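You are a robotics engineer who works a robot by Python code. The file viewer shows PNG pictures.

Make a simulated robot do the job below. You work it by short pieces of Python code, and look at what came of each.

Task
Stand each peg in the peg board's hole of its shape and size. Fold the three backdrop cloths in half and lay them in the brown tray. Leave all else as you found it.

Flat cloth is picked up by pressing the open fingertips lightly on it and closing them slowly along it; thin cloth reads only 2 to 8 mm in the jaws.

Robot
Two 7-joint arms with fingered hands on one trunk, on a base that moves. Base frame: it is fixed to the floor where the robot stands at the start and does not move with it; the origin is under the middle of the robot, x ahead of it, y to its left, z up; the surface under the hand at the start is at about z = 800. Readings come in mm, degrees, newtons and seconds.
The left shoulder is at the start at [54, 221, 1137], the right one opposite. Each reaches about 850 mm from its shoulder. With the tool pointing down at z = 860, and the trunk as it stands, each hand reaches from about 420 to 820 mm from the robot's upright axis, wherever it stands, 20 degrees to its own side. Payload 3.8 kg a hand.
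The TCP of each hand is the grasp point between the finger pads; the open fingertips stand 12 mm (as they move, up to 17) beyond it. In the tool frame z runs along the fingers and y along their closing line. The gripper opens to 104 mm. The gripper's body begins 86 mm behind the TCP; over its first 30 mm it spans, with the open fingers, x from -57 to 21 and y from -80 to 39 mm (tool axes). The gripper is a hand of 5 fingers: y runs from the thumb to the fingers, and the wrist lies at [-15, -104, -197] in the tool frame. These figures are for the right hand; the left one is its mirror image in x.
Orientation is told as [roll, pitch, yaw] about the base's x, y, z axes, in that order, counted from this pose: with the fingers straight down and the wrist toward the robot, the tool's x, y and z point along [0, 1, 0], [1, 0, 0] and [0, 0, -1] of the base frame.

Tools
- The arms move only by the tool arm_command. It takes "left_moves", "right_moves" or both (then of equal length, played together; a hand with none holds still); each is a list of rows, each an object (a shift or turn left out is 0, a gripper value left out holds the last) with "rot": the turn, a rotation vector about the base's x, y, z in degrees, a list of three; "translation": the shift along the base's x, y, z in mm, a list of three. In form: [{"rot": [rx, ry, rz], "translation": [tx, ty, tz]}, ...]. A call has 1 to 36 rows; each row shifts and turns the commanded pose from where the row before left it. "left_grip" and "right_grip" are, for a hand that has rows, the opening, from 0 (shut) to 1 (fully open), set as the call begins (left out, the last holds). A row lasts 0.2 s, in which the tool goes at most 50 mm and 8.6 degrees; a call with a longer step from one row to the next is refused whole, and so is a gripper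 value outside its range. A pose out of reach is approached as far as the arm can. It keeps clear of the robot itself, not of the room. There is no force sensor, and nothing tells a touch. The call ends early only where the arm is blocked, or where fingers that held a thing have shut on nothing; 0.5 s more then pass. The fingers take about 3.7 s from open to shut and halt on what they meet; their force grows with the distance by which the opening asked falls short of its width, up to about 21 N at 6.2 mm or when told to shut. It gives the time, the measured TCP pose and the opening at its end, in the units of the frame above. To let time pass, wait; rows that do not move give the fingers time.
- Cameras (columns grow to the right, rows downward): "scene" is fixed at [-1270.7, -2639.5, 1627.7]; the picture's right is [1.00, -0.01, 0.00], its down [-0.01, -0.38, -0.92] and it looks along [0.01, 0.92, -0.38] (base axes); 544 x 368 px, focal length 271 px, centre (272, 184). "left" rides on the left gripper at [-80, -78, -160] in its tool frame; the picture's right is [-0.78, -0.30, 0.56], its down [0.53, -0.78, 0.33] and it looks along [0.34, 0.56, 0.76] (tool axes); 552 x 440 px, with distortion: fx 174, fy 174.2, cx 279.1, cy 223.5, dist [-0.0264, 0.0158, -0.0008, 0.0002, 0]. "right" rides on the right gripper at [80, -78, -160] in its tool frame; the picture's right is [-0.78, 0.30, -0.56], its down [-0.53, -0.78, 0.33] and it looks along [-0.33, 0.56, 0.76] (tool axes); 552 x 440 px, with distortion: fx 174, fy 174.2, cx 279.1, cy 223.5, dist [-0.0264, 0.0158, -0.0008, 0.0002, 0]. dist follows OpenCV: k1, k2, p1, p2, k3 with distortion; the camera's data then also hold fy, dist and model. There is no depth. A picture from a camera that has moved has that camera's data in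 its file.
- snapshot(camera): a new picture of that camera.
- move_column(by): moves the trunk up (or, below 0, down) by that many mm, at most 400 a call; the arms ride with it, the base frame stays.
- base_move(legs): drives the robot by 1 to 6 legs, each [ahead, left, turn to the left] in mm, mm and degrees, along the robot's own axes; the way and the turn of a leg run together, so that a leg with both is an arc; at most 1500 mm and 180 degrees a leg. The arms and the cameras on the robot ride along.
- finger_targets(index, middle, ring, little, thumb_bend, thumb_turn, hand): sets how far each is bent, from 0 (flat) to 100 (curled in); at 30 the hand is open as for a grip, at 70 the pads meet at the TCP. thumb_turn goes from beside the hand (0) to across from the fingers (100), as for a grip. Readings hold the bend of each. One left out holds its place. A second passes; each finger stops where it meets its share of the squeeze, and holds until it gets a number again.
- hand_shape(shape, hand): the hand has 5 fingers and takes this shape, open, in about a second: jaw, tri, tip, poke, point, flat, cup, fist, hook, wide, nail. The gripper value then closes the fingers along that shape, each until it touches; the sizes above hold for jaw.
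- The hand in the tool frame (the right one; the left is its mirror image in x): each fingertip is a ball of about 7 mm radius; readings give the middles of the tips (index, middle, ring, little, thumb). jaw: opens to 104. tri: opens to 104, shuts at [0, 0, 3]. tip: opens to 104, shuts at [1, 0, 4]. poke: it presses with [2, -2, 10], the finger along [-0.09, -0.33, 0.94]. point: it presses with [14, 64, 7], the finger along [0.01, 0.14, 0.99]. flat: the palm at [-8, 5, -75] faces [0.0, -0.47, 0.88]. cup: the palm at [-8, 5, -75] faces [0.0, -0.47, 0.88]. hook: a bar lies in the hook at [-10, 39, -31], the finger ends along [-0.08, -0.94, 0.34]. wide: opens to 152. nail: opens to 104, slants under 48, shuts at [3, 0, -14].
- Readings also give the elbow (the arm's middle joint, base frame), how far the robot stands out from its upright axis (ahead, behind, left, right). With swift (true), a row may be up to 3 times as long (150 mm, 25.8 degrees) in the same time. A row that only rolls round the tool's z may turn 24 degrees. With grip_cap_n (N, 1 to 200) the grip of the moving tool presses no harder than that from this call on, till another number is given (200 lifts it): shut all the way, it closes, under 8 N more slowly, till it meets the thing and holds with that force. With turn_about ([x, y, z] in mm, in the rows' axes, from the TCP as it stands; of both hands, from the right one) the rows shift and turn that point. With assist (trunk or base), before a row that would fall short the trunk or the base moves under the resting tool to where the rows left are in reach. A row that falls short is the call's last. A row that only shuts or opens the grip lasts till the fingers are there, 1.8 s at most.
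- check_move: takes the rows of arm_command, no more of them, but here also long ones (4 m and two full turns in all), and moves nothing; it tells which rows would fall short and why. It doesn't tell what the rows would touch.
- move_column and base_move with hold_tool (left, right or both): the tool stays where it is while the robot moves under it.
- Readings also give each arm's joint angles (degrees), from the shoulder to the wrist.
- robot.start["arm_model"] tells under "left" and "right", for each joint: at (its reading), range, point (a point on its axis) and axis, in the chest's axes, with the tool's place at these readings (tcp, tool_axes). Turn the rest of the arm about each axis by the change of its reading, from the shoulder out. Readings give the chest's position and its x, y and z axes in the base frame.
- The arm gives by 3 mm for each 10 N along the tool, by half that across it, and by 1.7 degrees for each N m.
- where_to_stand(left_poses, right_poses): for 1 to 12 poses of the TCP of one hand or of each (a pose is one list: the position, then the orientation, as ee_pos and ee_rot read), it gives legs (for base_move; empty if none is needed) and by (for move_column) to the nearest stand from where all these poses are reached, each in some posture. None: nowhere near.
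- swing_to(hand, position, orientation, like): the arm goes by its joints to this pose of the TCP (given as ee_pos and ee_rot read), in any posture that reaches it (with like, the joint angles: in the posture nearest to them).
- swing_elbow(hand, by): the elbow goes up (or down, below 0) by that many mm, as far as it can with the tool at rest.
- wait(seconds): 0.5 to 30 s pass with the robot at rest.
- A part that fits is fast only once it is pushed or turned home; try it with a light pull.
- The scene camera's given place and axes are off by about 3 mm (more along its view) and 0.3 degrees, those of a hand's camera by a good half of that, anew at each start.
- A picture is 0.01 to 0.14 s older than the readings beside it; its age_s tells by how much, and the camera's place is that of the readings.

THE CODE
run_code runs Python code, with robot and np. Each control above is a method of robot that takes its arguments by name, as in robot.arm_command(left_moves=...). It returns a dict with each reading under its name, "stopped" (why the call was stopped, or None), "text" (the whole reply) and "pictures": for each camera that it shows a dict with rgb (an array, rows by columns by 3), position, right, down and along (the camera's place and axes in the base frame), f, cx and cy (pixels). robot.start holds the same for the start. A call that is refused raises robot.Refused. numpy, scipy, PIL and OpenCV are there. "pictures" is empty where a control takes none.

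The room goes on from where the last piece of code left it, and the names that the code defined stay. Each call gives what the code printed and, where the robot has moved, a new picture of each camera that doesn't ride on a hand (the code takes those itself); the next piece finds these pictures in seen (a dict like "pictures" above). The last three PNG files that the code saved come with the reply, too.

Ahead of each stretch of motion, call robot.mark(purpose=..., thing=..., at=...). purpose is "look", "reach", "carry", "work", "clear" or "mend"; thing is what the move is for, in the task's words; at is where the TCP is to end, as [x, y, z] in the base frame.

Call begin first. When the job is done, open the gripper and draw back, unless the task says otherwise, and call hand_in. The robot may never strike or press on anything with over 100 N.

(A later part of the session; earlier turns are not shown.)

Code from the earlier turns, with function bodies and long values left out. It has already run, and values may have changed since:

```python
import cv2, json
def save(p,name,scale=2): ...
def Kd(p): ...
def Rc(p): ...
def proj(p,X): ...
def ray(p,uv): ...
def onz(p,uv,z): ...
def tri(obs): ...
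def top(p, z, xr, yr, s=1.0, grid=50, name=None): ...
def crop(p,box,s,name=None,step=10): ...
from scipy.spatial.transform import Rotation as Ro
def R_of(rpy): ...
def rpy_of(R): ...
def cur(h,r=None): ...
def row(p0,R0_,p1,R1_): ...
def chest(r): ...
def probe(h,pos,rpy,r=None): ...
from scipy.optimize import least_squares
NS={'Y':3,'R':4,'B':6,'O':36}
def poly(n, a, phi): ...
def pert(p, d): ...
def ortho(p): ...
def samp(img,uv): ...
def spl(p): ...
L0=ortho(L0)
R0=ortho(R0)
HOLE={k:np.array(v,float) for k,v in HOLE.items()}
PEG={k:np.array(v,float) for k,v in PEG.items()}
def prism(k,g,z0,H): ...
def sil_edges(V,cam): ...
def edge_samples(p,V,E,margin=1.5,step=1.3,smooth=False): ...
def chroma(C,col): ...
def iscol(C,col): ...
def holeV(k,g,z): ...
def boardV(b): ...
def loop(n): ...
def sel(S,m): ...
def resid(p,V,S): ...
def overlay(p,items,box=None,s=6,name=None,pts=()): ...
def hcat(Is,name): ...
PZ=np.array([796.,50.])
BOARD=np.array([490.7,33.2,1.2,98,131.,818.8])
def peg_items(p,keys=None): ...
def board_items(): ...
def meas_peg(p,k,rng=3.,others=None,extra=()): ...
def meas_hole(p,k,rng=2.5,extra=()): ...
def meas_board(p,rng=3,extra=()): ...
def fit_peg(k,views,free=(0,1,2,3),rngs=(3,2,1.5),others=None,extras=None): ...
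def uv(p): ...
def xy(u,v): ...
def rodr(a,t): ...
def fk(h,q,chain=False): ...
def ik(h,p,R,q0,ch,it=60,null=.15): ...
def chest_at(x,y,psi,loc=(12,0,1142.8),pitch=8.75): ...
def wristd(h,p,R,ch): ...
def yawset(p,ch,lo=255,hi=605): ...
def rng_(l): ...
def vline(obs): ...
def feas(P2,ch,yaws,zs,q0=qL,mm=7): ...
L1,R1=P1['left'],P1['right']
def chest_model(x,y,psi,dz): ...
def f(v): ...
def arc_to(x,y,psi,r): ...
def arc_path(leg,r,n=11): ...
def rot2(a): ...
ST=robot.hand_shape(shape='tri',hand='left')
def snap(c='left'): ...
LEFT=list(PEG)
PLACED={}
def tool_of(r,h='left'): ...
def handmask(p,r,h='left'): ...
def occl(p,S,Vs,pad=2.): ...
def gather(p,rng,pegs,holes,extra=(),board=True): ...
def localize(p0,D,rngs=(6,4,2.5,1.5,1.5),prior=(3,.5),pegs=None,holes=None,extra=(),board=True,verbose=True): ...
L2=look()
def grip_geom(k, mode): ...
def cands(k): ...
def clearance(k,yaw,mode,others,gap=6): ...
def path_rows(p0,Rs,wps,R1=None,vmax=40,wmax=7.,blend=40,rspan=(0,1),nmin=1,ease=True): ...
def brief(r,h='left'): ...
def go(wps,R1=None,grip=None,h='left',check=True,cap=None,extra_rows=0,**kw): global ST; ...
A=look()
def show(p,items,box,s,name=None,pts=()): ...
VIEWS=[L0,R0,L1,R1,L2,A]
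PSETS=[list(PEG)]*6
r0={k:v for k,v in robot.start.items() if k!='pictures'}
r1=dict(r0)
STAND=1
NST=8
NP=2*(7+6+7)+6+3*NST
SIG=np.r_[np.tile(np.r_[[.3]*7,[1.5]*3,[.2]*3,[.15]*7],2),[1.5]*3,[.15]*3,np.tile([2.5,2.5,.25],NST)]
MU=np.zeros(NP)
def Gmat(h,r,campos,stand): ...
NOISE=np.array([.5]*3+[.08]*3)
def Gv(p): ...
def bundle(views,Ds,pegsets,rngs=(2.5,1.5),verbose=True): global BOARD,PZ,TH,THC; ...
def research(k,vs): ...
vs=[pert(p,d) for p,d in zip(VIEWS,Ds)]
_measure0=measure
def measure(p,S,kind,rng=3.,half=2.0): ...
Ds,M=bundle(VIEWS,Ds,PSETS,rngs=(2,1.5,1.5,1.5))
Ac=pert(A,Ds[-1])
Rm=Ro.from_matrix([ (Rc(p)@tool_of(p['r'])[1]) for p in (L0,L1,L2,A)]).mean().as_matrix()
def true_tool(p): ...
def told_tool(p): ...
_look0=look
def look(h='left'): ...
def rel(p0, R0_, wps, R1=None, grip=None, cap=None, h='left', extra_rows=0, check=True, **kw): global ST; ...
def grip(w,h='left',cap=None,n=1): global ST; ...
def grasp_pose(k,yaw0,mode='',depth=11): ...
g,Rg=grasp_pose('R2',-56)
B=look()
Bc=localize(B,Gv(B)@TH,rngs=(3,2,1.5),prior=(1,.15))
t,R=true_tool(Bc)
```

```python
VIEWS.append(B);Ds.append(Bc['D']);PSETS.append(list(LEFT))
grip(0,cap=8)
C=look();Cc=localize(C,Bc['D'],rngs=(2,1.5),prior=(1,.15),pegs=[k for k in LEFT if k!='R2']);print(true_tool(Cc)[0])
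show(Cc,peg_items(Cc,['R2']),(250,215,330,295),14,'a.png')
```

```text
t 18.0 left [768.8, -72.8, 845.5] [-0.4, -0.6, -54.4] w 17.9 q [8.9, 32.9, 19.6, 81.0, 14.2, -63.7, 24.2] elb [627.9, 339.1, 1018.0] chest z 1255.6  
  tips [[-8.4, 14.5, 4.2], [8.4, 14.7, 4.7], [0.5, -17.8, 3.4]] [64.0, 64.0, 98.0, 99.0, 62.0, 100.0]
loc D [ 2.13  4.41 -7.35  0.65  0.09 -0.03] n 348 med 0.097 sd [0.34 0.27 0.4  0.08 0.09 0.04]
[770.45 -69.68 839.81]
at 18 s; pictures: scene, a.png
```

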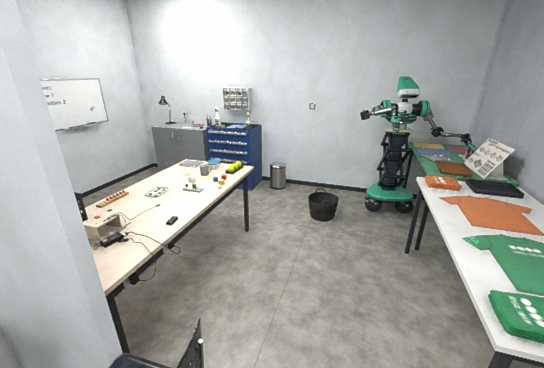

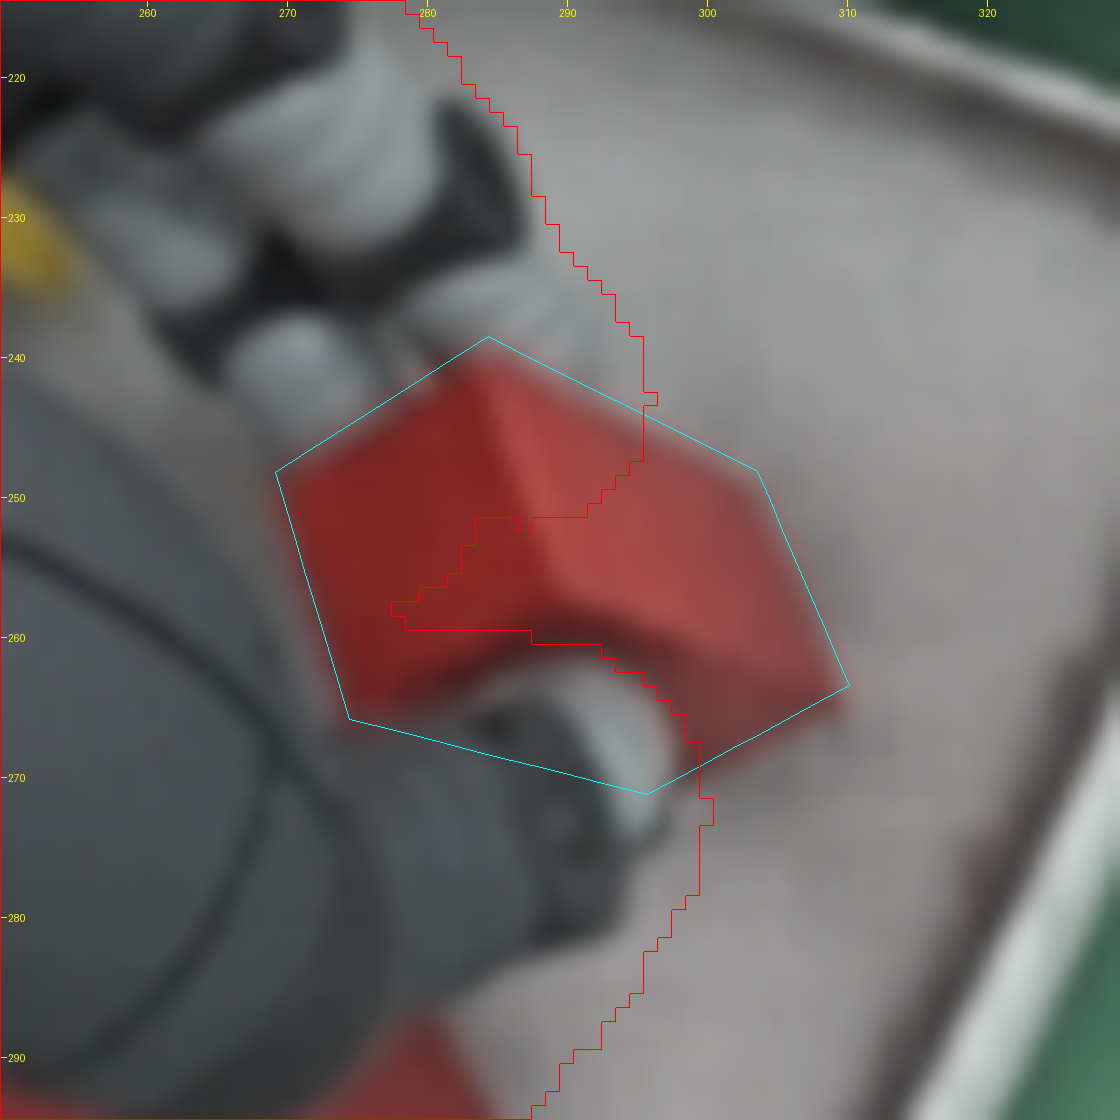

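```python
def thumbmask(p):
    raw=p.get('raw',p);r=raw['r'];t,R=told_tool(raw);F=np.array(r['left_fingertips'])
    u=proj(raw,t+R@F[4])+[0,-2.6];m=np.zeros((440,552),np.uint8)
    cv2.circle(m,(int(round(u[0])),int(round(u[1]))),9,1,-1)
    cv2.line(m,(int(u[0]-3),int(u[1]+4)),(262,282),1,19)
    cv2.fillPoly(m,[np.array([(220,235),(250,242),(263,254),(269,266),(272,300),(220,285)])],1)
    return m
def pegV(k,pos,R):
    V=prism(k,np.array([0,0,PEG[k][2],0]),0,PZ[1]);return V@R.T+pos
def fit_held(p,k,H0,sig=(2.,2.,.5,2.,2.,5.),rngs=(3,2,1.5,1.5),verbose=True,below=None):
    # H0=(bottom centre, axes) in the tool frame
    t,R=true_tool(p);q=dict(p);q['mask']=thumbmask(p);v=np.zeros(6);w=1/np.array(sig)
    def pose(v):
        Rr=Ro.from_rotvec(v[3:],degrees=True).as_matrix();c=H0[0]+H0[1][:,2]*PZ[1]*.6
        return c+Rr@(H0[0]-c)+v[:3],Rr@H0[1]
    def VV(v):a,b=pose(v);return pegV(k,t+R@a,R@b)
    for rng in rngs:
        V=VV(v);S=edge_samples(q,V,sil_edges(V,q['position']),smooth=k[0]=='O',margin=1.7,step=.8)
        S=occl(q,S,[])
        if below is not None:S=sel(S,S['X'][:,2]>below)
        S=measure(q,S,k[0],rng)
        for it in range(4):
            r=resid(q,VV(v),S)/.45;J=np.stack([(resid(q,VV(v+np.eye(6)[i]*1e-3),S)/.45-r)/1e-3 for i in range(6)],1)
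            wt=1/(1+(r/(.8 if rng<2 else 2))**2);A_=J.T@(J*wt[:,None])+np.diag(w*w);v=v-np.linalg.solve(A_,J.T@(wt*r)+w*w*v)
    H=pose(v)
    if verbose:print('held: change',v,'sd',np.sqrt(np.diag(np.linalg.inv(A_))),'n',len(r),'med',round(np.median(np.abs(r))*.45,3),'bottom',H[0],'axis',H[1][:,2])
    q['S']=S;q['V']=VV(v);return H,q
def held_from_tray(p,k):
    t,R=true_tool(p);return R.T@(np.r_[PEG[k][:2],PZ[0]]-t),R.T@Ro.from_euler('z',PEG[k][3],degrees=True).as_matrix()
def show_held(q,name=None,items=(),box=(255,220,335,295),s=13):
    return show(q,[(q['V'],sil_edges(q['V'],q['position']))]+list(items),box,s,name,pts=[q['S']])
H0=held_from_tray(Cc,'R2');H1,q=fit_held(Cc,'R2',H0,sig=(2,2,.3,1,1,5));I1=show_held(q)
def place_pose(k,H,yaw0,h,tilt=True):
    # true tool pose that puts the held peg upright, its foot h above the hole
    st=360/NS[k[0]];best=None
    for i in range(-40,41):
        if k[0]!='O' and abs(i)>7:continue
        ph=HOLE[k][3]+i*st;R=Ro.from_euler('z',ph,degrees=True).as_matrix()@H[1].T
        e=abs(rpy_of(R)[2]-yaw0)
        if best is None or e<best[0]:best=e,R
    R=best[1]
    if k[0]=='O':R=Ro.from_euler('z',yaw0-rpy_of(R)[2],degrees=True).as_matrix()@R
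    return np.r_[HOLE[k][:2],BOARD[5]+h]-R@H[0],R
def predicted_err(pos,R,h='left'):
    # true minus told tool pose expected at a pose
    ch=chest(ST);q,e,el,mg=ik(h,pos,R,ST[h+'_joint angles'],ch);r=dict(ST);r[h+'_joint angles']=q
    G=Gmat(h,r,np.array(pos),STAND);o=0 if h=='left' else 20;G[:,o+7:o+13]=0
    return G@TH,el,mg
def to_told(pos,R,h='left'):
    d,el,mg=predicted_err(pos,R,h);return pos-d[:3],Ro.from_rotvec(-d[3:],degrees=True).as_matrix()@R
k='R2';LEFT.remove(k)
g,Rg=place_pose(k,H1,-68,12);print(g,rpy_of(Rg),predicted_err(g,Rg))
gt,Rt=to_told(g,Rg);t,R=told_tool(C)
robot.mark(purpose='carry',thing='medium square peg',at=[*HOLE[k][:2],843])
rel(t,R,[t+[0,0,72],np.r_[gt[:2],t[2]+72],gt],Rt,blend=[22,30],rspan=(.15,.85),vmax=38)
E=look();Ec=localize(E,Gv(E)@TH,rngs=(5,3,2,1.5,1.5),prior=(1.5,.2),extra=[pegV(k,*(lambda t,R:(t+R@H1[0],R@H1[1]))(*true_tool(pert(E,Gv(E)@TH))))]);print('pred',Gv(E)@TH)
H2,q=fit_held(Ec,k,H1,sig=(1,1,.4,2,2,2))
hcat([I1,show_held(q,items=board_items())],'a.png');show(Ec,board_items(),(200,120,552,440),4,'b.png')
```

```text
held: change [ 0.43 -1.07 -0.01  0.51  0.5   0.01] sd [0.16 0.18 0.29 0.32 0.29 0.78] n 91 med 0.065 bottom [-0.07 -2.09 37.6 ] axis [-0.01  0.01 -1.  ]
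[487.95  -3.44 872.08] [ -0.57  -0.48 -68.06] (array([ 0.64,  3.72, -5.4 ,  0.7 , -0.06, -0.04]), array([584.76, 395.86, 984.33]), np.float64(24.437101019563116))
t 21.1 left [485.9, -6.3, 877.4] [-1.3, -1.4, -68.0] w 17.6 q [-3.3, 19.7, -3.0, 120.3, -3.7, -81.6, 40.4] elb [566.0, 401.0, 977.0] chest z 1255.5  
loc D [ 2.42  3.55 -5.16  0.63  0.3  -0.02] n 502 med 0.225 sd [0.27 0.31 0.17 0.07 0.07 0.03]
pred [ 1.19  3.73 -6.4   0.65  0.   -0.13]
held: change [-0.2  -0.67  0.01  1.02 -1.17 -1.97] sd [0.2  0.22 0.37 0.37 0.44 0.87] n 91 med 0.074 bottom [-0.85 -3.26 37.6 ] axis [ 0.01  0.03 -1.  ]
at 21 s; pictures: scene, b.png
```

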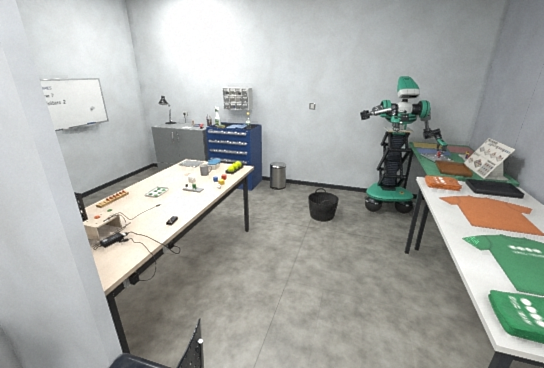

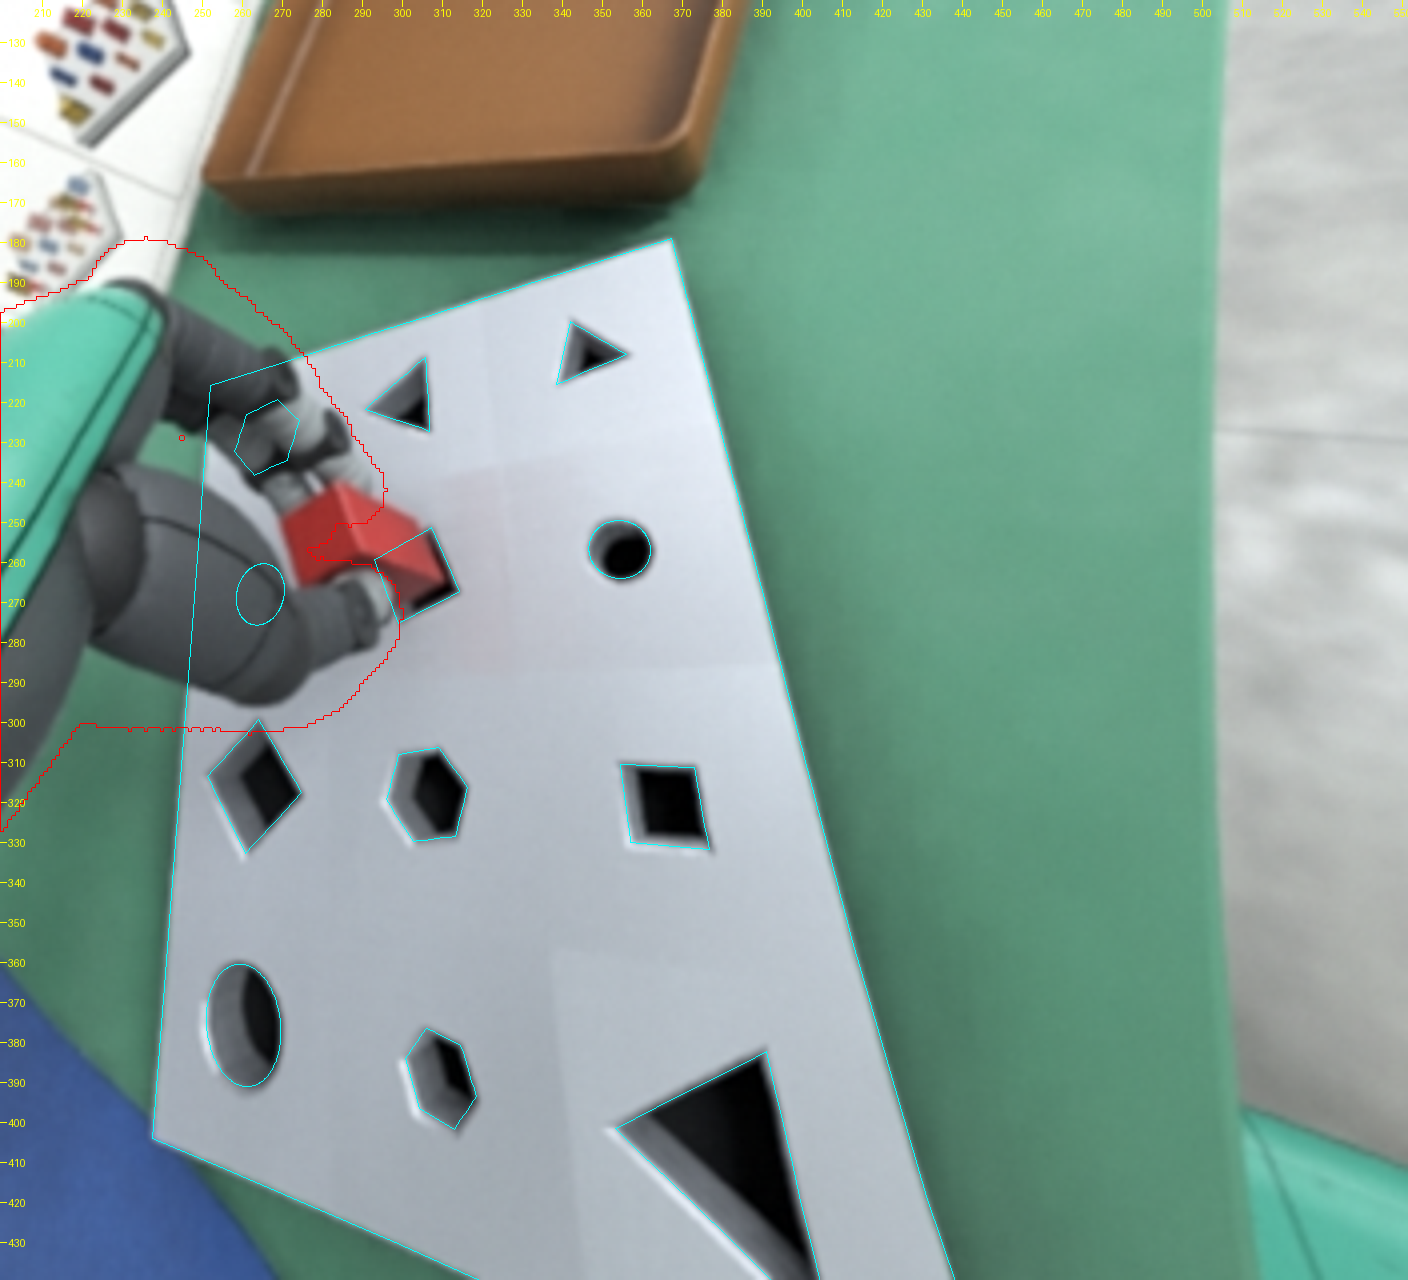

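```python
hcat([show_held(q,box=(262,232,322,282),s=16)],'c.png')
hcat([crop(E,(290,298,385,340),12),],'d.png')
hcat([crop(E,(240,352,410,440),8),],'e.png')
```

```text
at 21 s; pictures: c.png, d.png, e.png
```

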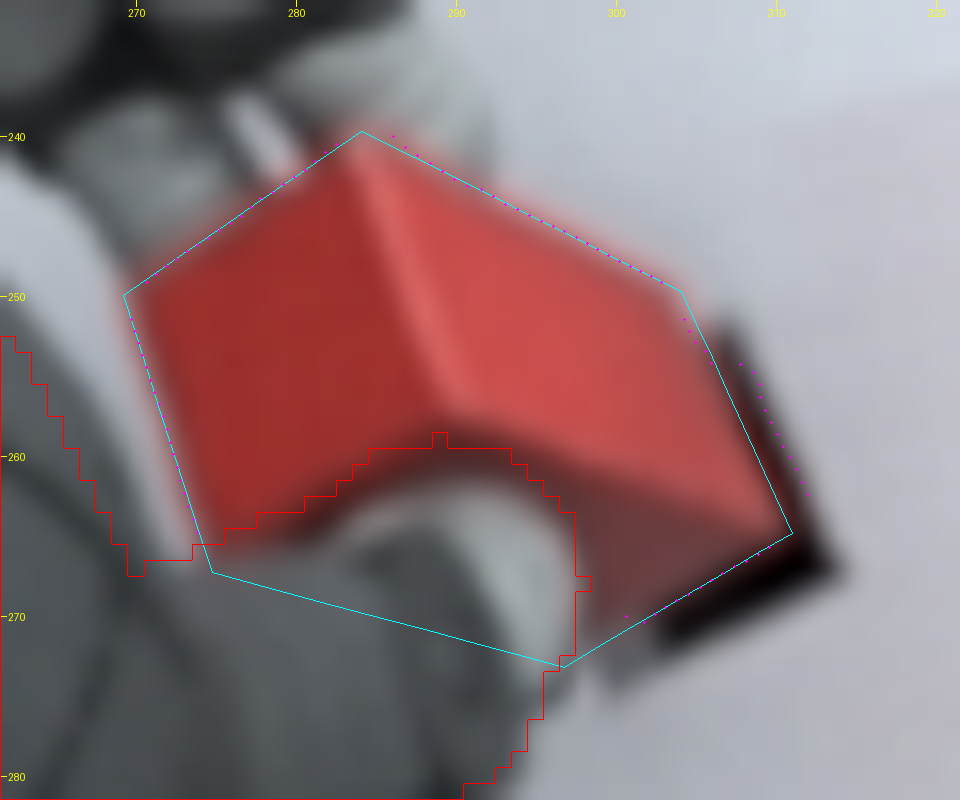

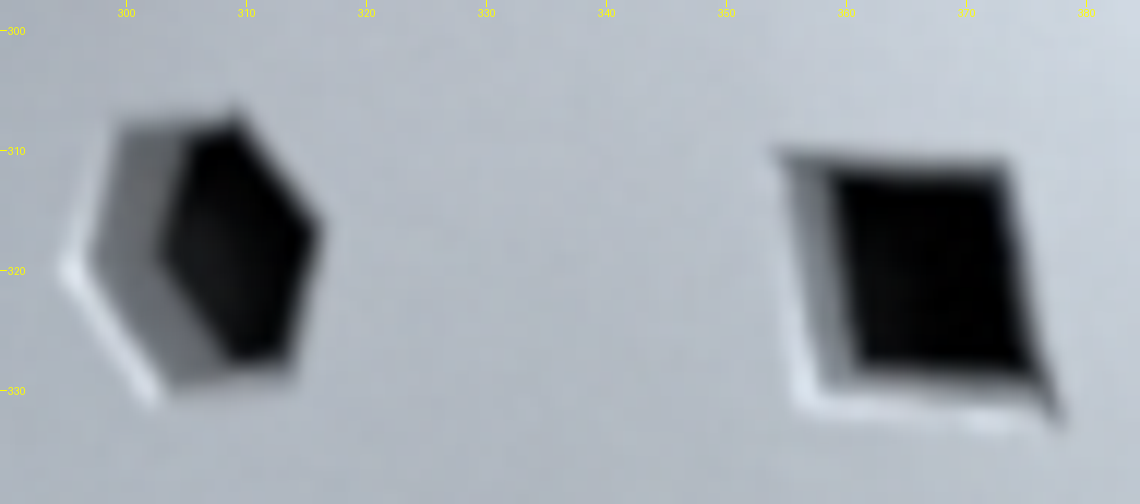

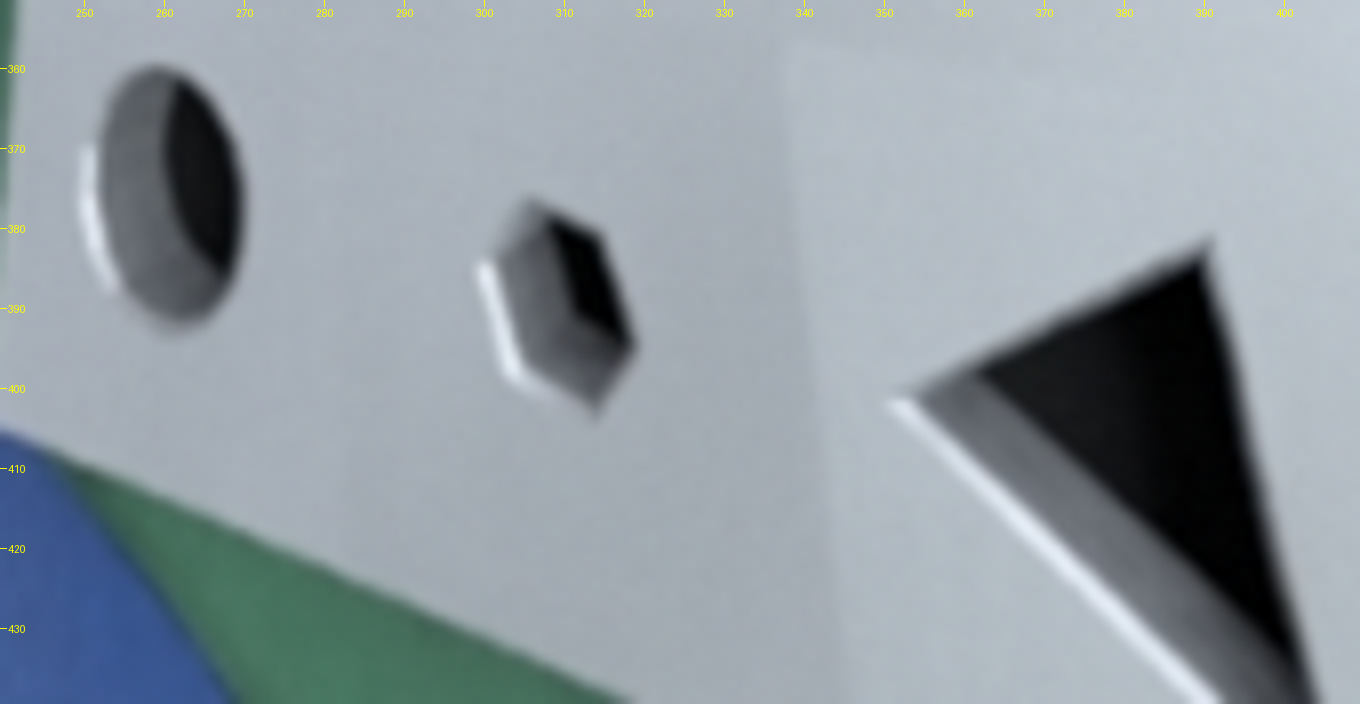

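```python
CH=1.3
def holeV(k,g,z): P2=poly(NS[k[0]],g[2],g[3])+g[:2];return np.c_[P2,np.full(len(P2),z-CH)]
def resid(p,V,S):
    X=V[S['i']]*(1-S['t'][:,None])+V[S['j']]*S['t'][:,None]+S.get('dX',0)
    return ((proj(p,X)-S['m'])*S['n']).sum(1)
def meas_hole(p,k,rng=2.5,extra=()):
    V=holeV(k,HOLE[k],BOARD[5])
    if np.any(proj(p,V)<-5000):return None
    S=edge_samples(p,V,loop(len(V)),smooth=k[0]=='O',margin=2.5)
    if S is None:return None
    no=np.cross(V[S['j']]-V[S['i']],[0,0,1.]);no/=np.linalg.norm(no,axis=1)[:,None]
    w=p['position']-S['X'];sl=(w*no).sum(1)/w[:,2]       # >1: the top rim hides the chamfer; <0: wall seen
    S['dX']=(sl>1)[:,None]*CH*(no+[0,0,1.]);S['X']=S['X']+S['dX'];S['u']=proj(p,S['X'])
    S=sel(S,(sl>.45)|(sl<-.45))                           # leave out edges with thin mixed bands
    S=occl(p,S,extra,3)
    if len(S['u'])<3:return None
    S=measure(p,S,'hole',rng);return S if len(S['u'])>=3 else None
def measure(p,S,kind,rng=3.,half=2.0):
    S=_measure0(p,S,kind,rng,half)
    if kind not in 'ROYB' or len(S['u'])==0:return S
    img=spl(p);ds=np.arange(-3,4.01,.25);tn=np.c_[-S['n'][:,1],S['n'][:,0]][:,None,:]*.5
    pts=S['m'][:,None,:]+S['n'][:,None,:]*ds[None,:,None]
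    C=(samp(img,pts)*2+samp(img,pts+tn)+samp(img,pts-tn))/4
    ci=C[:,6];co=C[:,20];d=co-ci;d/=np.linalg.norm(d,axis=1)[:,None]+1e-9
    g=np.gradient((C*d[:,None,:]).sum(-1),axis=1)*4;off=np.zeros(len(g));lum=C.mean(-1)
    for m in range(len(g)):
        a=7+int(np.argmax(g[m,7:19]));lo,hi=a-5,a+6;ww=np.maximum(g[m,lo:hi]-.5*g[m,a],0)+1e-9
        off[m]=(ww*ds[lo:hi]).sum()/ww.sum()
        dip=min(lum[m,4],lum[m,20:].max())-lum[m,8:22].min()
        if (dip>22 and lum[m,20:].max()-lum[m,8:22].min()>35) or (kind!='B' and abs(off[m])>.8):off[m]=0   # a dark strip lies outside: keep the colour edge
    S['m']=S['m']+S['n']*off[:,None];S['off']=S['off']+off
    return S
t,R=true_tool(Ec);E['extra']=[q['V']]
VIEWS.append(E);Ds.append(Ec['D']);PSETS.append([])
Ds,M=bundle(VIEWS,Ds,PSETS,rngs=(2,1.5,1.5))
def corrected(p,D):q=pert(p,D);q['raw']=p;q['D']=D;return q
Cc=localize(C,Ds[-2],rngs=(2,1.5),prior=(.5,.08),pegs=LEFT);Ec=corrected(E,Ds[-1])
H1,q1=fit_held(Cc,'R2',held_from_tray(Cc,'R2'),sig=(2,2,.3,1,1,5))
H2,q=fit_held(Ec,'R2',H1,sig=(1,1,.4,2,2,2))
t,R=true_tool(Ec);print('foot now',t+R@H2[0],'hole',HOLE['R2'],BOARD[5]);g,Rg=place_pose('R2',H2,-68,2);print('move',g-t,Ro.from_matrix(Rg@R.T).as_rotvec(degrees=True))
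show_held(q,'c.png',box=(262,232,322,282),s=16,items=board_items())
```

```text
p 2705 rms 0.217 med 0.104
h 342 rms 0.188 med 0.066
b 536 rms 0.079 med 0.049
D [-1.33  0.9  -6.68 -0.06  0.73 -0.19] res [ 0.32 -0.08 -0.07  0.02  0.02  0.  ]
D [-3.77  3.49  3.08  0.09  0.17  0.7 ] res [0.05 0.07 0.14 0.01 0.01 0.01]
D [-2.04  0.94 -7.3  -0.07  0.73 -0.19] res [-0.23  0.07 -0.21  0.    0.01 -0.  ]
D [-3.95  3.65  3.04  0.08  0.18  0.68] res [-0.16 -0.05  0.01 -0.01  0.01 -0.  ]
D [ 1.68  0.98 -7.1   0.68 -0.02 -0.13] res [-0.08 -0.07 -0.01 -0.04  0.01 -0.01]
D [ 0.82  4.01 -7.08  0.66  0.12 -0.12] res [-0.03  0.12  0.06  0.02  0.01 -0.02]
D [ 0.82  4.28 -7.16  0.61  0.11 -0.09] res [ 0.14 -0.07 -0.02 -0.02  0.    0.01]
D [ 0.95  3.82 -5.54  0.59  0.12 -0.11] res [-0.01  0.01  0.11 -0.01  0.01  0.02]
BOARD [485.61  30.2    1.42  96.57 128.51 822.99] PZ [802.    45.92] mount [ 1.49 -1.3   1.51 -0.02 -0.05  0.04] sd z [2.13 2.21 0.19]
Y1 peg [861.17 120.01   6.06  46.33] hole [424.42 -65.39   4.24 104.02] gap -1.81
Y2 peg [830.08  73.14   8.17 111.65] hole [488.01 -65.76   9.03  62.03] gap 0.86
Y3 peg [ 867.74 -113.97   10.38   58.67] hole [418.99 124.39  11.24  61.3 ] gap 0.86
B1 peg [797.08  28.59   7.73  54.61] hole [483.04 126.52   8.17  21.73] gap 0.44
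B2 peg [902.24  61.57  10.63  34.61] hole [483.98  62.18  11.71 -18.36] gap 1.09
B3 peg [861.75 -54.34  13.56  54.99] hole [551.1  -65.36  14.74 -15.73] gap 1.18
R1 peg [932.43  26.79   7.61  51.59] hole [421.28  60.29   8.68   0.4 ] gap 1.07
R2 peg [768.44 -69.83  10.77  35.22] hole [486.41  -1.03  12.32  12.92] gap 1.55
R3 peg [793.02 -18.09  13.76  46.9 ] hole [549.65  62.82  13.96  40.99] gap 0.2
O1 peg [841.39  13.46   7.58   0.  ] hole [422.88  -3.85   8.29   0.  ] gap 0.71
O2 peg [932.15 -51.6   10.42   0.  ] hole [549.98  -1.07  11.65   0.  ] gap 1.23
O3 peg [888.55  -7.71  13.34   0.  ] hole [547.41 127.89  14.3    0.  ] gap 0.96
loc D [ 1.07  4.27 -7.29  0.61  0.12 -0.1 ] n 347 med 0.081 sd [0.25 0.2  0.28 0.05 0.06 0.04]
held: change [ 0.31 -1.06 -0.02  0.57  0.39  0.05] sd [0.16 0.18 0.29 0.32 0.29 0.78] n 91 med 0.065 bottom [ 0.01 -1.75 37.93] axis [-0.01  0.01 -1.  ]
held: change [-0.23 -0.69  0.    1.06 -1.31 -2.28] sd [0.2  0.22 0.37 0.38 0.35 0.81] n 91 med 0.072 bottom [-0.87 -2.95 37.92] axis [ 0.01  0.03 -1.  ]
foot now [483.53  -1.97 835.18] hole [486.41  -1.03  12.32  12.92] 822.9881182788542
move [  1.12   0.79 -10.13] [ -0.21  -2.16 -10.9 ]
at 21 s; pictures: c.png
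```

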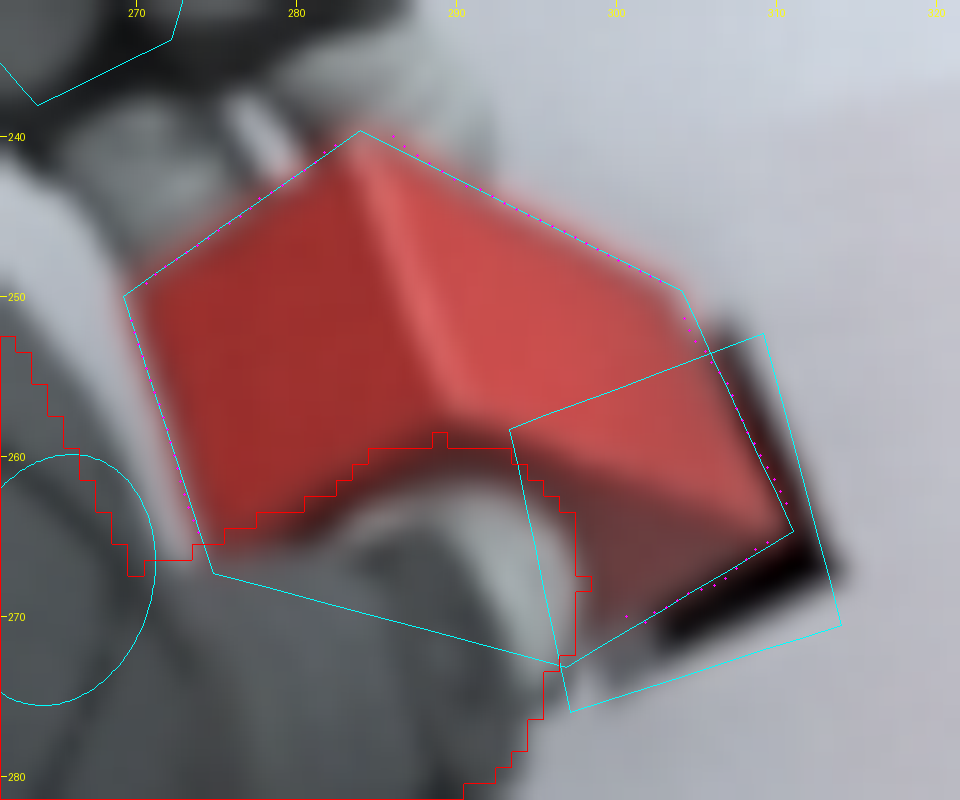

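```python
GRID={'O3':(1,1.5,0),'R3':(1,.5,40),'O2':(1,-.5,0),'B3':(1,-1.5,-20),'B1':(0,1.5,20),'B2':(0,.5,-20),'R2':(0,-.5,20),'Y2':(0,-1.5,60),'Y3':(-1,1.5,60),'R1':(-1,.5,0),'O1':(-1,-.5,0),'Y1':(-1,-1.5,100)}
NOM={k:[7.6,10.6,13.55][int(k[1])-1]*(.77 if k[0]=='Y' else 1) for k in GRID};GAP=.7
def hole_of(k,b):
    i,j,a=GRID[k];pit=(b[3]*2+b[4]*2)/7
    return np.r_[b[:2]+rot2(b[2])@np.array([i,j])*pit,NOM[k]+GAP,a+b[2]]
def set_holes():
    for k in GRID:HOLE[k]=hole_of(k,BOARD)
set_holes()
def meas_hole(p,k,rng=2.5,extra=()):
    V=holeV(k,HOLE[k],BOARD[5])
    if np.any(proj(p,V)<-5000):return None
    S=edge_samples(p,V,loop(len(V)),smooth=k[0]=='O',margin=2.5)
    if S is None:return None
    no=np.cross(V[S['j']]-V[S['i']],[0,0,1.]);no/=np.linalg.norm(no,axis=1)[:,None]
    w=p['position']-S['X'];sl=(w*no).sum(1)/w[:,2];S['sl']=sl
    f=np.clip((sl+.1)/1.1,0,1)*.5+.5*np.clip((sl-.6)/.4,0,1)
    S['dX']=f[:,None]*CH*(no+[0,0,1.])*(sl>0)[:,None];S['X']=S['X']+S['dX'];S['u']=proj(p,S['X'])
    S=occl(p,S,extra,3)
    if len(S['u'])<3:return None
    S=measure(p,S,'hole',rng);return S if len(S['u'])>=3 else None
vs=[pert(p,d) for p,d in zip(VIEWS,Ds)]
allS=[]
for k in GRID:
    Ss=[(p,meas_hole(p,k,2,p.get('extra',[]))) for p in vs];Ss=[(p,S) for p,S in Ss if S is not None]
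    s=least_squares(lambda g:np.concatenate([resid(p,holeV(k,g,BOARD[5]),S) for p,S in Ss]+[[(g[3]-HOLE[k][3])*(1 if k[0]=='O' else 1e-3)]]),HOLE[k],loss='soft_l1',f_scale=.3)
    print(k,len(s.fun),s.x-HOLE[k],np.median(np.abs(s.fun)).round(2));allS+=[np.c_[S['sl'],S['off']] for p,S in Ss]
a=np.concatenate(allS)
for lo in np.arange(-1.5,1.5,.25):m=(a[:,0]>lo)&(a[:,0]<=lo+.25);print(lo,m.sum(),np.median(a[m,1]).round(2) if m.sum() else '')
```

```text
O3 151 [-0.24 -0.37  0.04  0.  ] 0.24
R3 290 [-0.31 -0.43  0.02  0.18] 0.22
O2 177 [-0.35 -0.07 -0.03  0.  ] 0.21
B3 126 [-0.34 -0.03 -0.03  0.5 ] 0.16
B1 67 [-0.23 -0.37  0.01 -0.26] 0.38
B2 194 [-0.14 -0.24 -0.1  -0.48] 0.2
R2 200 [-0.3  -0.25  0.06  0.16] 0.25
Y2 134 [-0.23 -0.2  -0.33 -0.22] 0.15
Y3 300 [-0.32 -0.47 -0.21  0.48] 0.34
R1 166 [-0.06 -0.52  0.11 -1.09] 0.29
O1 140 [-0.22  0.01 -0.02  0.  ] 0.18
Y1 117 [-0.01  0.11 -0.08  0.8 ] 0.23
-1.5 0 
-1.25 0 
-1.0 8 -0.31
-0.75 114 -0.28
-0.5 331 -0.11
-0.25 439 0.12
0.0 751 -0.14
0.25 299 -0.11
0.5 104 -0.08
0.75 4 -0.04
1.0 0 
1.25 0
at 21 s; pictures: none, as the robot has not moved
```

```python
def bundle(views,Ds,pegsets,rngs=(2.,1.5),verbose=True):
    global BOARD,PZ,TH,THC
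    Ds=[np.array(d,float) for d in Ds];pk=list(PEG);nv=len(views);SD={'p':.7,'h':1.0,'b':.5}
    G=np.concatenate([Gv(p) for p in views]);Sg=(G*SIG**2)@G.T+np.diag(np.tile(NOISE,nv)**2);Si=np.linalg.inv(Sg);m0=G@MU
    for rng in rngs:
        M=[]
        for n,p0 in enumerate(views):
            spl(p0);p=pert(p0,Ds[n]);ex=p0.get('extra',[]);occ=list(p0.get('placed',{}).values())+list(ex)
            for k in pegsets[n]:
                S=meas_peg(p,k,rng,pegsets[n],ex)
                if S is not None:M.append((n,'p',k,S))
            for k in HOLE:
                if k in p0.get('placed',{}):continue
                S=meas_hole(p,k,rng,occ)
                if S is not None:M.append((n,'h',k,S))
            S=meas_board(p,rng,occ)
            if S is not None:M.append((n,'b',None,S))
        x0=np.r_[np.concatenate(Ds),np.concatenate([PEG[k] for k in pk]),BOARD,PZ]
        o1=6*nv;o3=o1+4*len(pk)
        def one(v,m):
            n,t,k,S=m;p=pert(views[n],v[6*n:6*n+6]);b=v[o3:o3+6]
            if t=='p':i=o1+4*pk.index(k);V=prism(k,v[i:i+4],*v[o3+6:o3+8])
            elif t=='h':V=holeV(k,hole_of(k,b),b[5])
            else:V=boardV(b)
            return resid(p,V,S)/SD[t]
        def idx(m):
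            n,t,k,S=m;I=list(range(6*n,6*n+6))
            if t=='p':i=o1+4*pk.index(k);I+=list(range(i,i+(3 if k[0]=='O' else 4)))+[o3+6,o3+7]
            else:I+=list(range(o3,o3+6))
            return I
        v=x0.copy()
        for it in range(3):
            A_=np.eye(len(v))*1e-4;A_[:o1,:o1]=Si;g=np.zeros(len(v));g[:o1]=Si@(v[:o1]-m0);rs=[]
            for m in M:
                r=one(v,m);I=idx(m);J=np.zeros((len(r),len(I)))
                for c,i in enumerate(I):
                    w=v.copy();w[i]+=1e-3;J[:,c]=(one(w,m)-r)/1e-3
                wt=1/(1+(r/(.6 if rng<2 else 1.5))**2)
                A_[np.ix_(I,I)]+=J.T@(J*wt[:,None]);g[I]+=J.T@(wt*r);rs.append(r*SD[m[1]])
            v-=np.linalg.solve(A_,g)
        Ds=[v[6*n:6*n+6].copy() for n in range(nv)]
        for i,k in enumerate(pk):PEG[k]=v[o1+4*i:o1+4*i+4].copy()
        BOARD=v[o3:o3+6].copy();PZ=v[o3+6:o3+8].copy();set_holes()
    Kk=(SIG**2)[:,None]*G.T@Si;TH=MU+Kk@(np.concatenate(Ds)-m0)
    for t in 'phb':
        r=np.concatenate([a for a,m in zip(rs,M) if m[1]==t] or [[0]]);print(t,len(r),'med',np.median(np.abs(r)).round(3),end='; ')
    print('BOARD',BOARD,'PZ',PZ,'mount',TH[7:13],'last res',Ds[-1]-Gv(views[-1])@TH)
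    if verbose:
        for k in pk:print(k,PEG[k],end='; ')
    return Ds,M
Ds,M=bundle(VIEWS,Ds,PSETS)
Cc=localize(C,Ds[-2],rngs=(2,1.5),prior=(.5,.08),pegs=LEFT);Ec=corrected(E,Ds[-1])
H1,q1=fit_held(Cc,'R2',held_from_tray(Cc,'R2'),sig=(2,2,.3,1,1,5))
H2,q=fit_held(Ec,'R2',H1,sig=(1,1,.4,2,2,2))
t,R=true_tool(Ec);print('foot now',t+R@H2[0],'hole',HOLE['R2'],BOARD[5]);g,Rg=place_pose('R2',H2,-68,2);print('move',g-t,Ro.from_matrix(Rg@R.T).as_rotvec(degrees=True))
show_held(q,'c.png',box=(262,232,322,282),s=16,items=board_items())
```

```text
p 2709 med 0.104; h 2043 med 0.233; b 536 med 0.098; BOARD [485.68  29.71   1.41  96.48 128.74 822.58] PZ [801.29  45.96] mount [ 2.04 -1.11  1.44  0.   -0.11  0.06] last res [ 0.07  0.18  0.18 -0.03  0.02  0.02]
Y1 [861.31 119.61   6.05  46.27]; Y2 [830.26  72.76   8.17 111.63]; Y3 [ 867.91 -114.45   10.38   58.6 ]; B1 [797.28  28.22   7.74  54.74]; B2 [902.36  61.15  10.62  34.67]; B3 [861.89 -54.76  13.57  54.93]; R1 [932.35  26.29   7.58  52.5 ]; R2 [768.66 -70.27  10.78  35.25]; R3 [793.23 -18.5   13.78  46.89]; O1 [841.58  13.06   7.58   0.  ]; O2 [932.23 -52.04  10.42   0.  ]; O3 [888.67  -8.12  13.34   0.  ]; loc D [ 1.34  3.96 -7.62  0.57  0.18 -0.1 ] n 346 med 0.08 sd [0.25 0.2  0.28 0.05 0.06 0.04]
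held: change [ 0.32 -1.03 -0.02  0.59  0.31  0.08] sd [0.16 0.18 0.29 0.32 0.29 0.78] n 91 med 0.066 bottom [ 0.67 -1.45 38.12] axis [-0.01  0.01 -1.  ]
held: change [-0.23 -0.69  0.    1.06 -1.32 -2.28] sd [0.2  0.22 0.37 0.38 0.35 0.81] n 91 med 0.071 bottom [-0.22 -2.65 38.11] axis [ 0.02  0.03 -1.  ]
foot now [483.77  -2.3  834.84] hole [486.47  -2.45  11.3   21.41] 822.5797834113873
move [  1.09  -0.19 -10.22] [-0.01 -2.33 -2.41]
at 21 s; pictures: c.png
```

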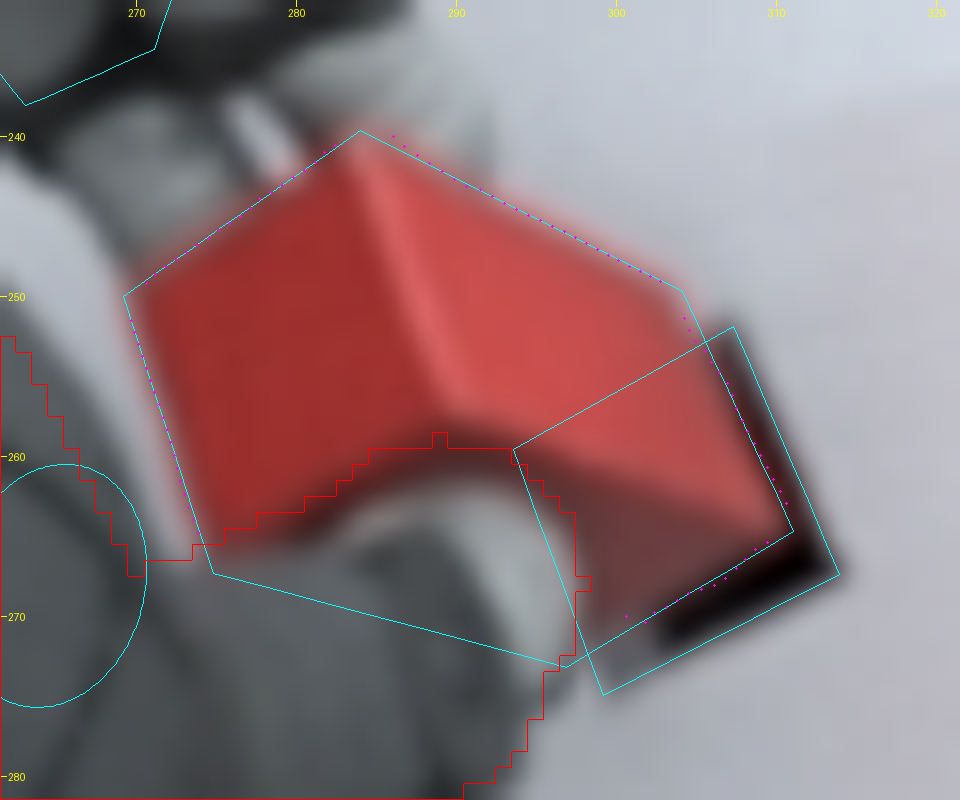

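```python
def look_held(k,H,sig=(.7,.7,.3,1,1,1.5),D=None,below=None,prior=(1.2,.15),rngs=(3,2,1.5)):
    p=look();D=Gv(p)@TH if D is None else D;t,R=true_tool(pert(p,D));p['extra']=[pegV(k,t+R@H[0],R@H[1])]
    pc=localize(p,D,rngs=rngs,prior=prior,extra=p['extra'],pegs=[])
    H2,q=fit_held(pc,k,H,sig=sig,below=below);t,R=true_tool(pc);f=t+R@H2[0];Rp=R@H2[1];st=360/NS[k[0]]
    print('foot - hole',f-np.r_[HOLE[k][:2],BOARD[5]],'lean',np.degrees(Rp[:2,2]),'turn',round((np.degrees(np.arctan2(Rp[1,0],Rp[0,0]))-HOLE[k][3]+st/2)%st-st/2,1))
    return pc,H2,q
g,Rg=place_pose('R2',H2,-68,2.5)
rel(t,R,[g],Rg,nmin=3,vmax=6)
Fc,H3,q=look_held('R2',H2)
show_held(q,'c.png',box=(262,232,322,282),s=16,items=board_items())
```

```text
t 21.9 left [487.4, -6.5, 866.8] [0.8, -2.1, -70.8] w 17.6 q [-3.9, 20.8, -4.1, 119.1, -4.2, -79.4, 38.9] elb [570.8, 403.1, 977.8] chest z 1255.5  
loc D [ 1.46  3.84 -5.34  0.51  0.26 -0.1 ] n 476 med 0.141 sd [0.21 0.26 0.15 0.06 0.06 0.03]
held: change [-0.02  0.07  0.01 -0.33 -0.07 -0.19] sd [0.16 0.17 0.28 0.33 0.3  0.71] n 92 med 0.056 bottom [-0.27 -2.42 38.12] axis [ 0.02  0.02 -1.  ]
foot - hole [ 0.19 -0.05  1.81] lean [0.09 0.22] turn -0.1
at 22 s; pictures: scene, c.png
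```

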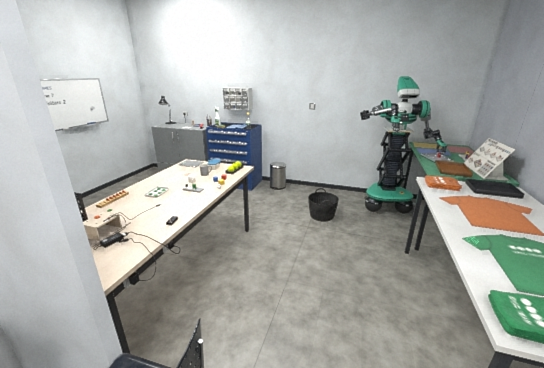

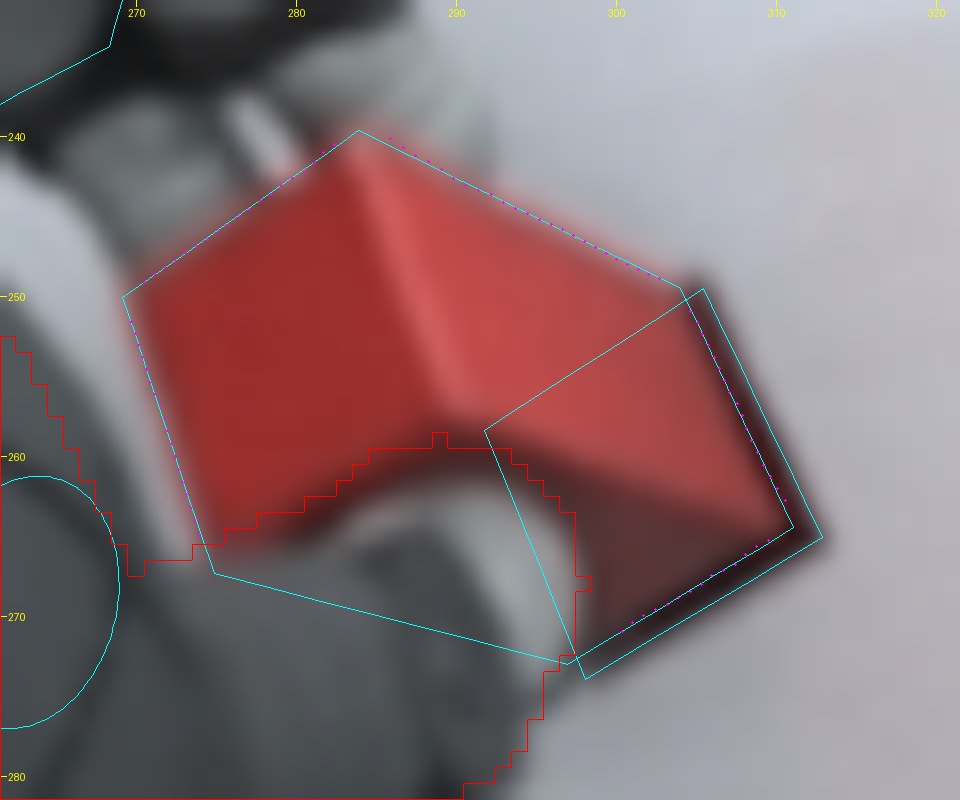

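```python
t,R=true_tool(Fc);g,Rg=place_pose('R2',H3,-70,-15)
rel(t,R,[g],None,nmin=4,vmax=5)
Gc,H4,q=look_held('R2',H3,sig=(.7,.7,2,1,1,1.5),below=BOARD[5]+3)
show_held(q,'c.png',box=(262,232,322,282),s=16,items=board_items())
```

```text
t 23.2 left [486.8, -6.1, 850.8] [0.8, -2.1, -70.7] w 17.2 q [-4.7, 20.3, -4.6, 117.1, -5.1, -76.7, 39.6] elb [569.0, 407.1, 978.1] chest z 1255.5  
loc D [ 1.52  4.08 -5.29  0.49  0.28 -0.13] n 458 med 0.195 sd [0.19 0.24 0.15 0.06 0.06 0.03]
held: change [ 0.11 -0.15 -0.18  0.16 -0.2   0.66] sd [0.4  0.47 0.76 0.81 0.76 0.87] n 53 med 0.071 bottom [-0.25 -2.64 37.94] axis [ 0.02  0.03 -1.  ]
foot - hole [ -0.74   0.55 -13.89] lean [0.36 0.17] turn -0.8
at 23 s; pictures: scene, c.png
```

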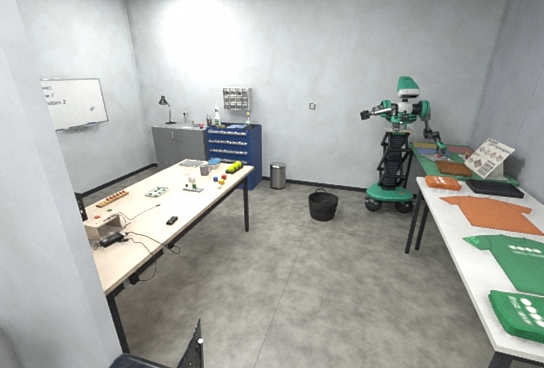

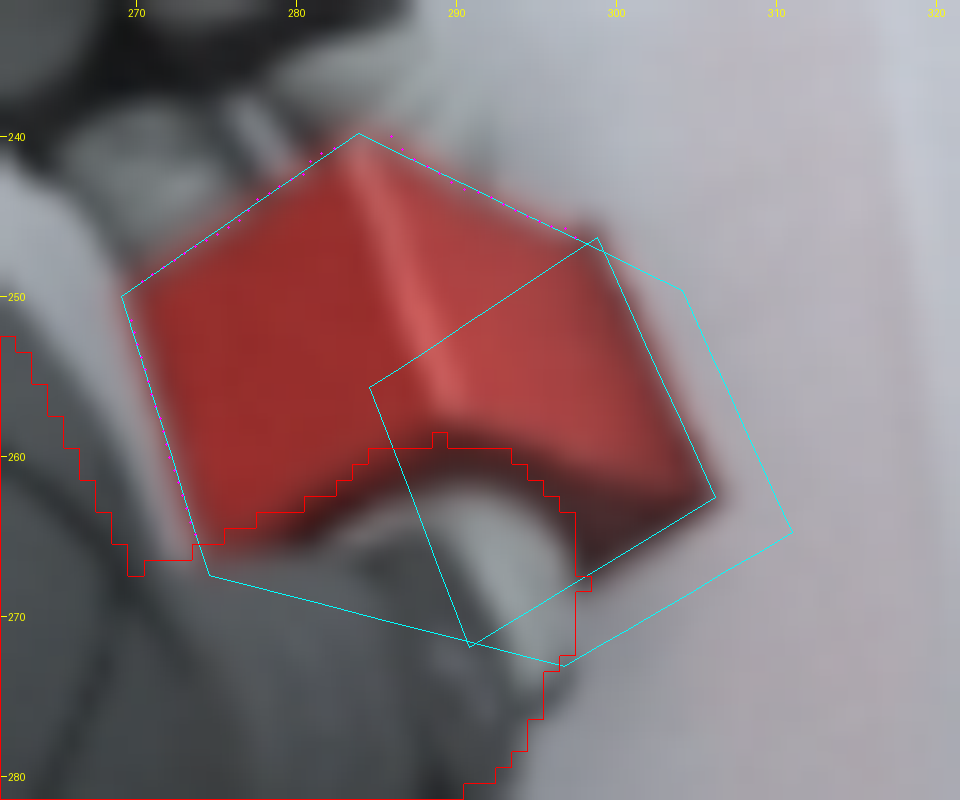

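```python
t,R=true_tool(Gc)
rel(t,R,[t+[.4,-.3,-6]],None,nmin=2,vmax=5)
Gc,H5,q=look_held('R2',H4,sig=(.7,.7,3,1,1,1.5),below=BOARD[5]+3);print(ST['left_fingertips'])
show_held(q,'c.png',box=(262,232,322,282),s=16,items=board_items())
```

```text
t 24.0 left [487.2, -6.5, 847.9] [0.7, -2.2, -70.7] w 17.2 q [-4.9, 20.3, -4.6, 116.6, -5.3, -75.9, 39.8] elb [569.0, 408.0, 976.8] chest z 1255.5  
loc D [ 1.44  4.21 -5.23  0.51  0.27 -0.13] n 454 med 0.188 sd [0.19 0.25 0.16 0.06 0.06 0.04]
held: change [-0.   -0.01 -0.53  0.04  0.05  0.14] sd [0.42 0.49 0.78 0.83 0.79 0.87] n 52 med 0.071 bottom [-0.22 -2.68 37.41] axis [ 0.02  0.03 -1.  ]
foot - hole [ -0.65   0.25 -16.21] lean [0.36 0.29] turn -0.9
[[-8.0, 13.7, 3.8], [8.5, 14.6, 4.4], [24.7, -4.6, -66.1], [37.6, -5.8, -69.9], [0.5, -17.8, 3.4]]
at 24 s; pictures: scene, c.png
```

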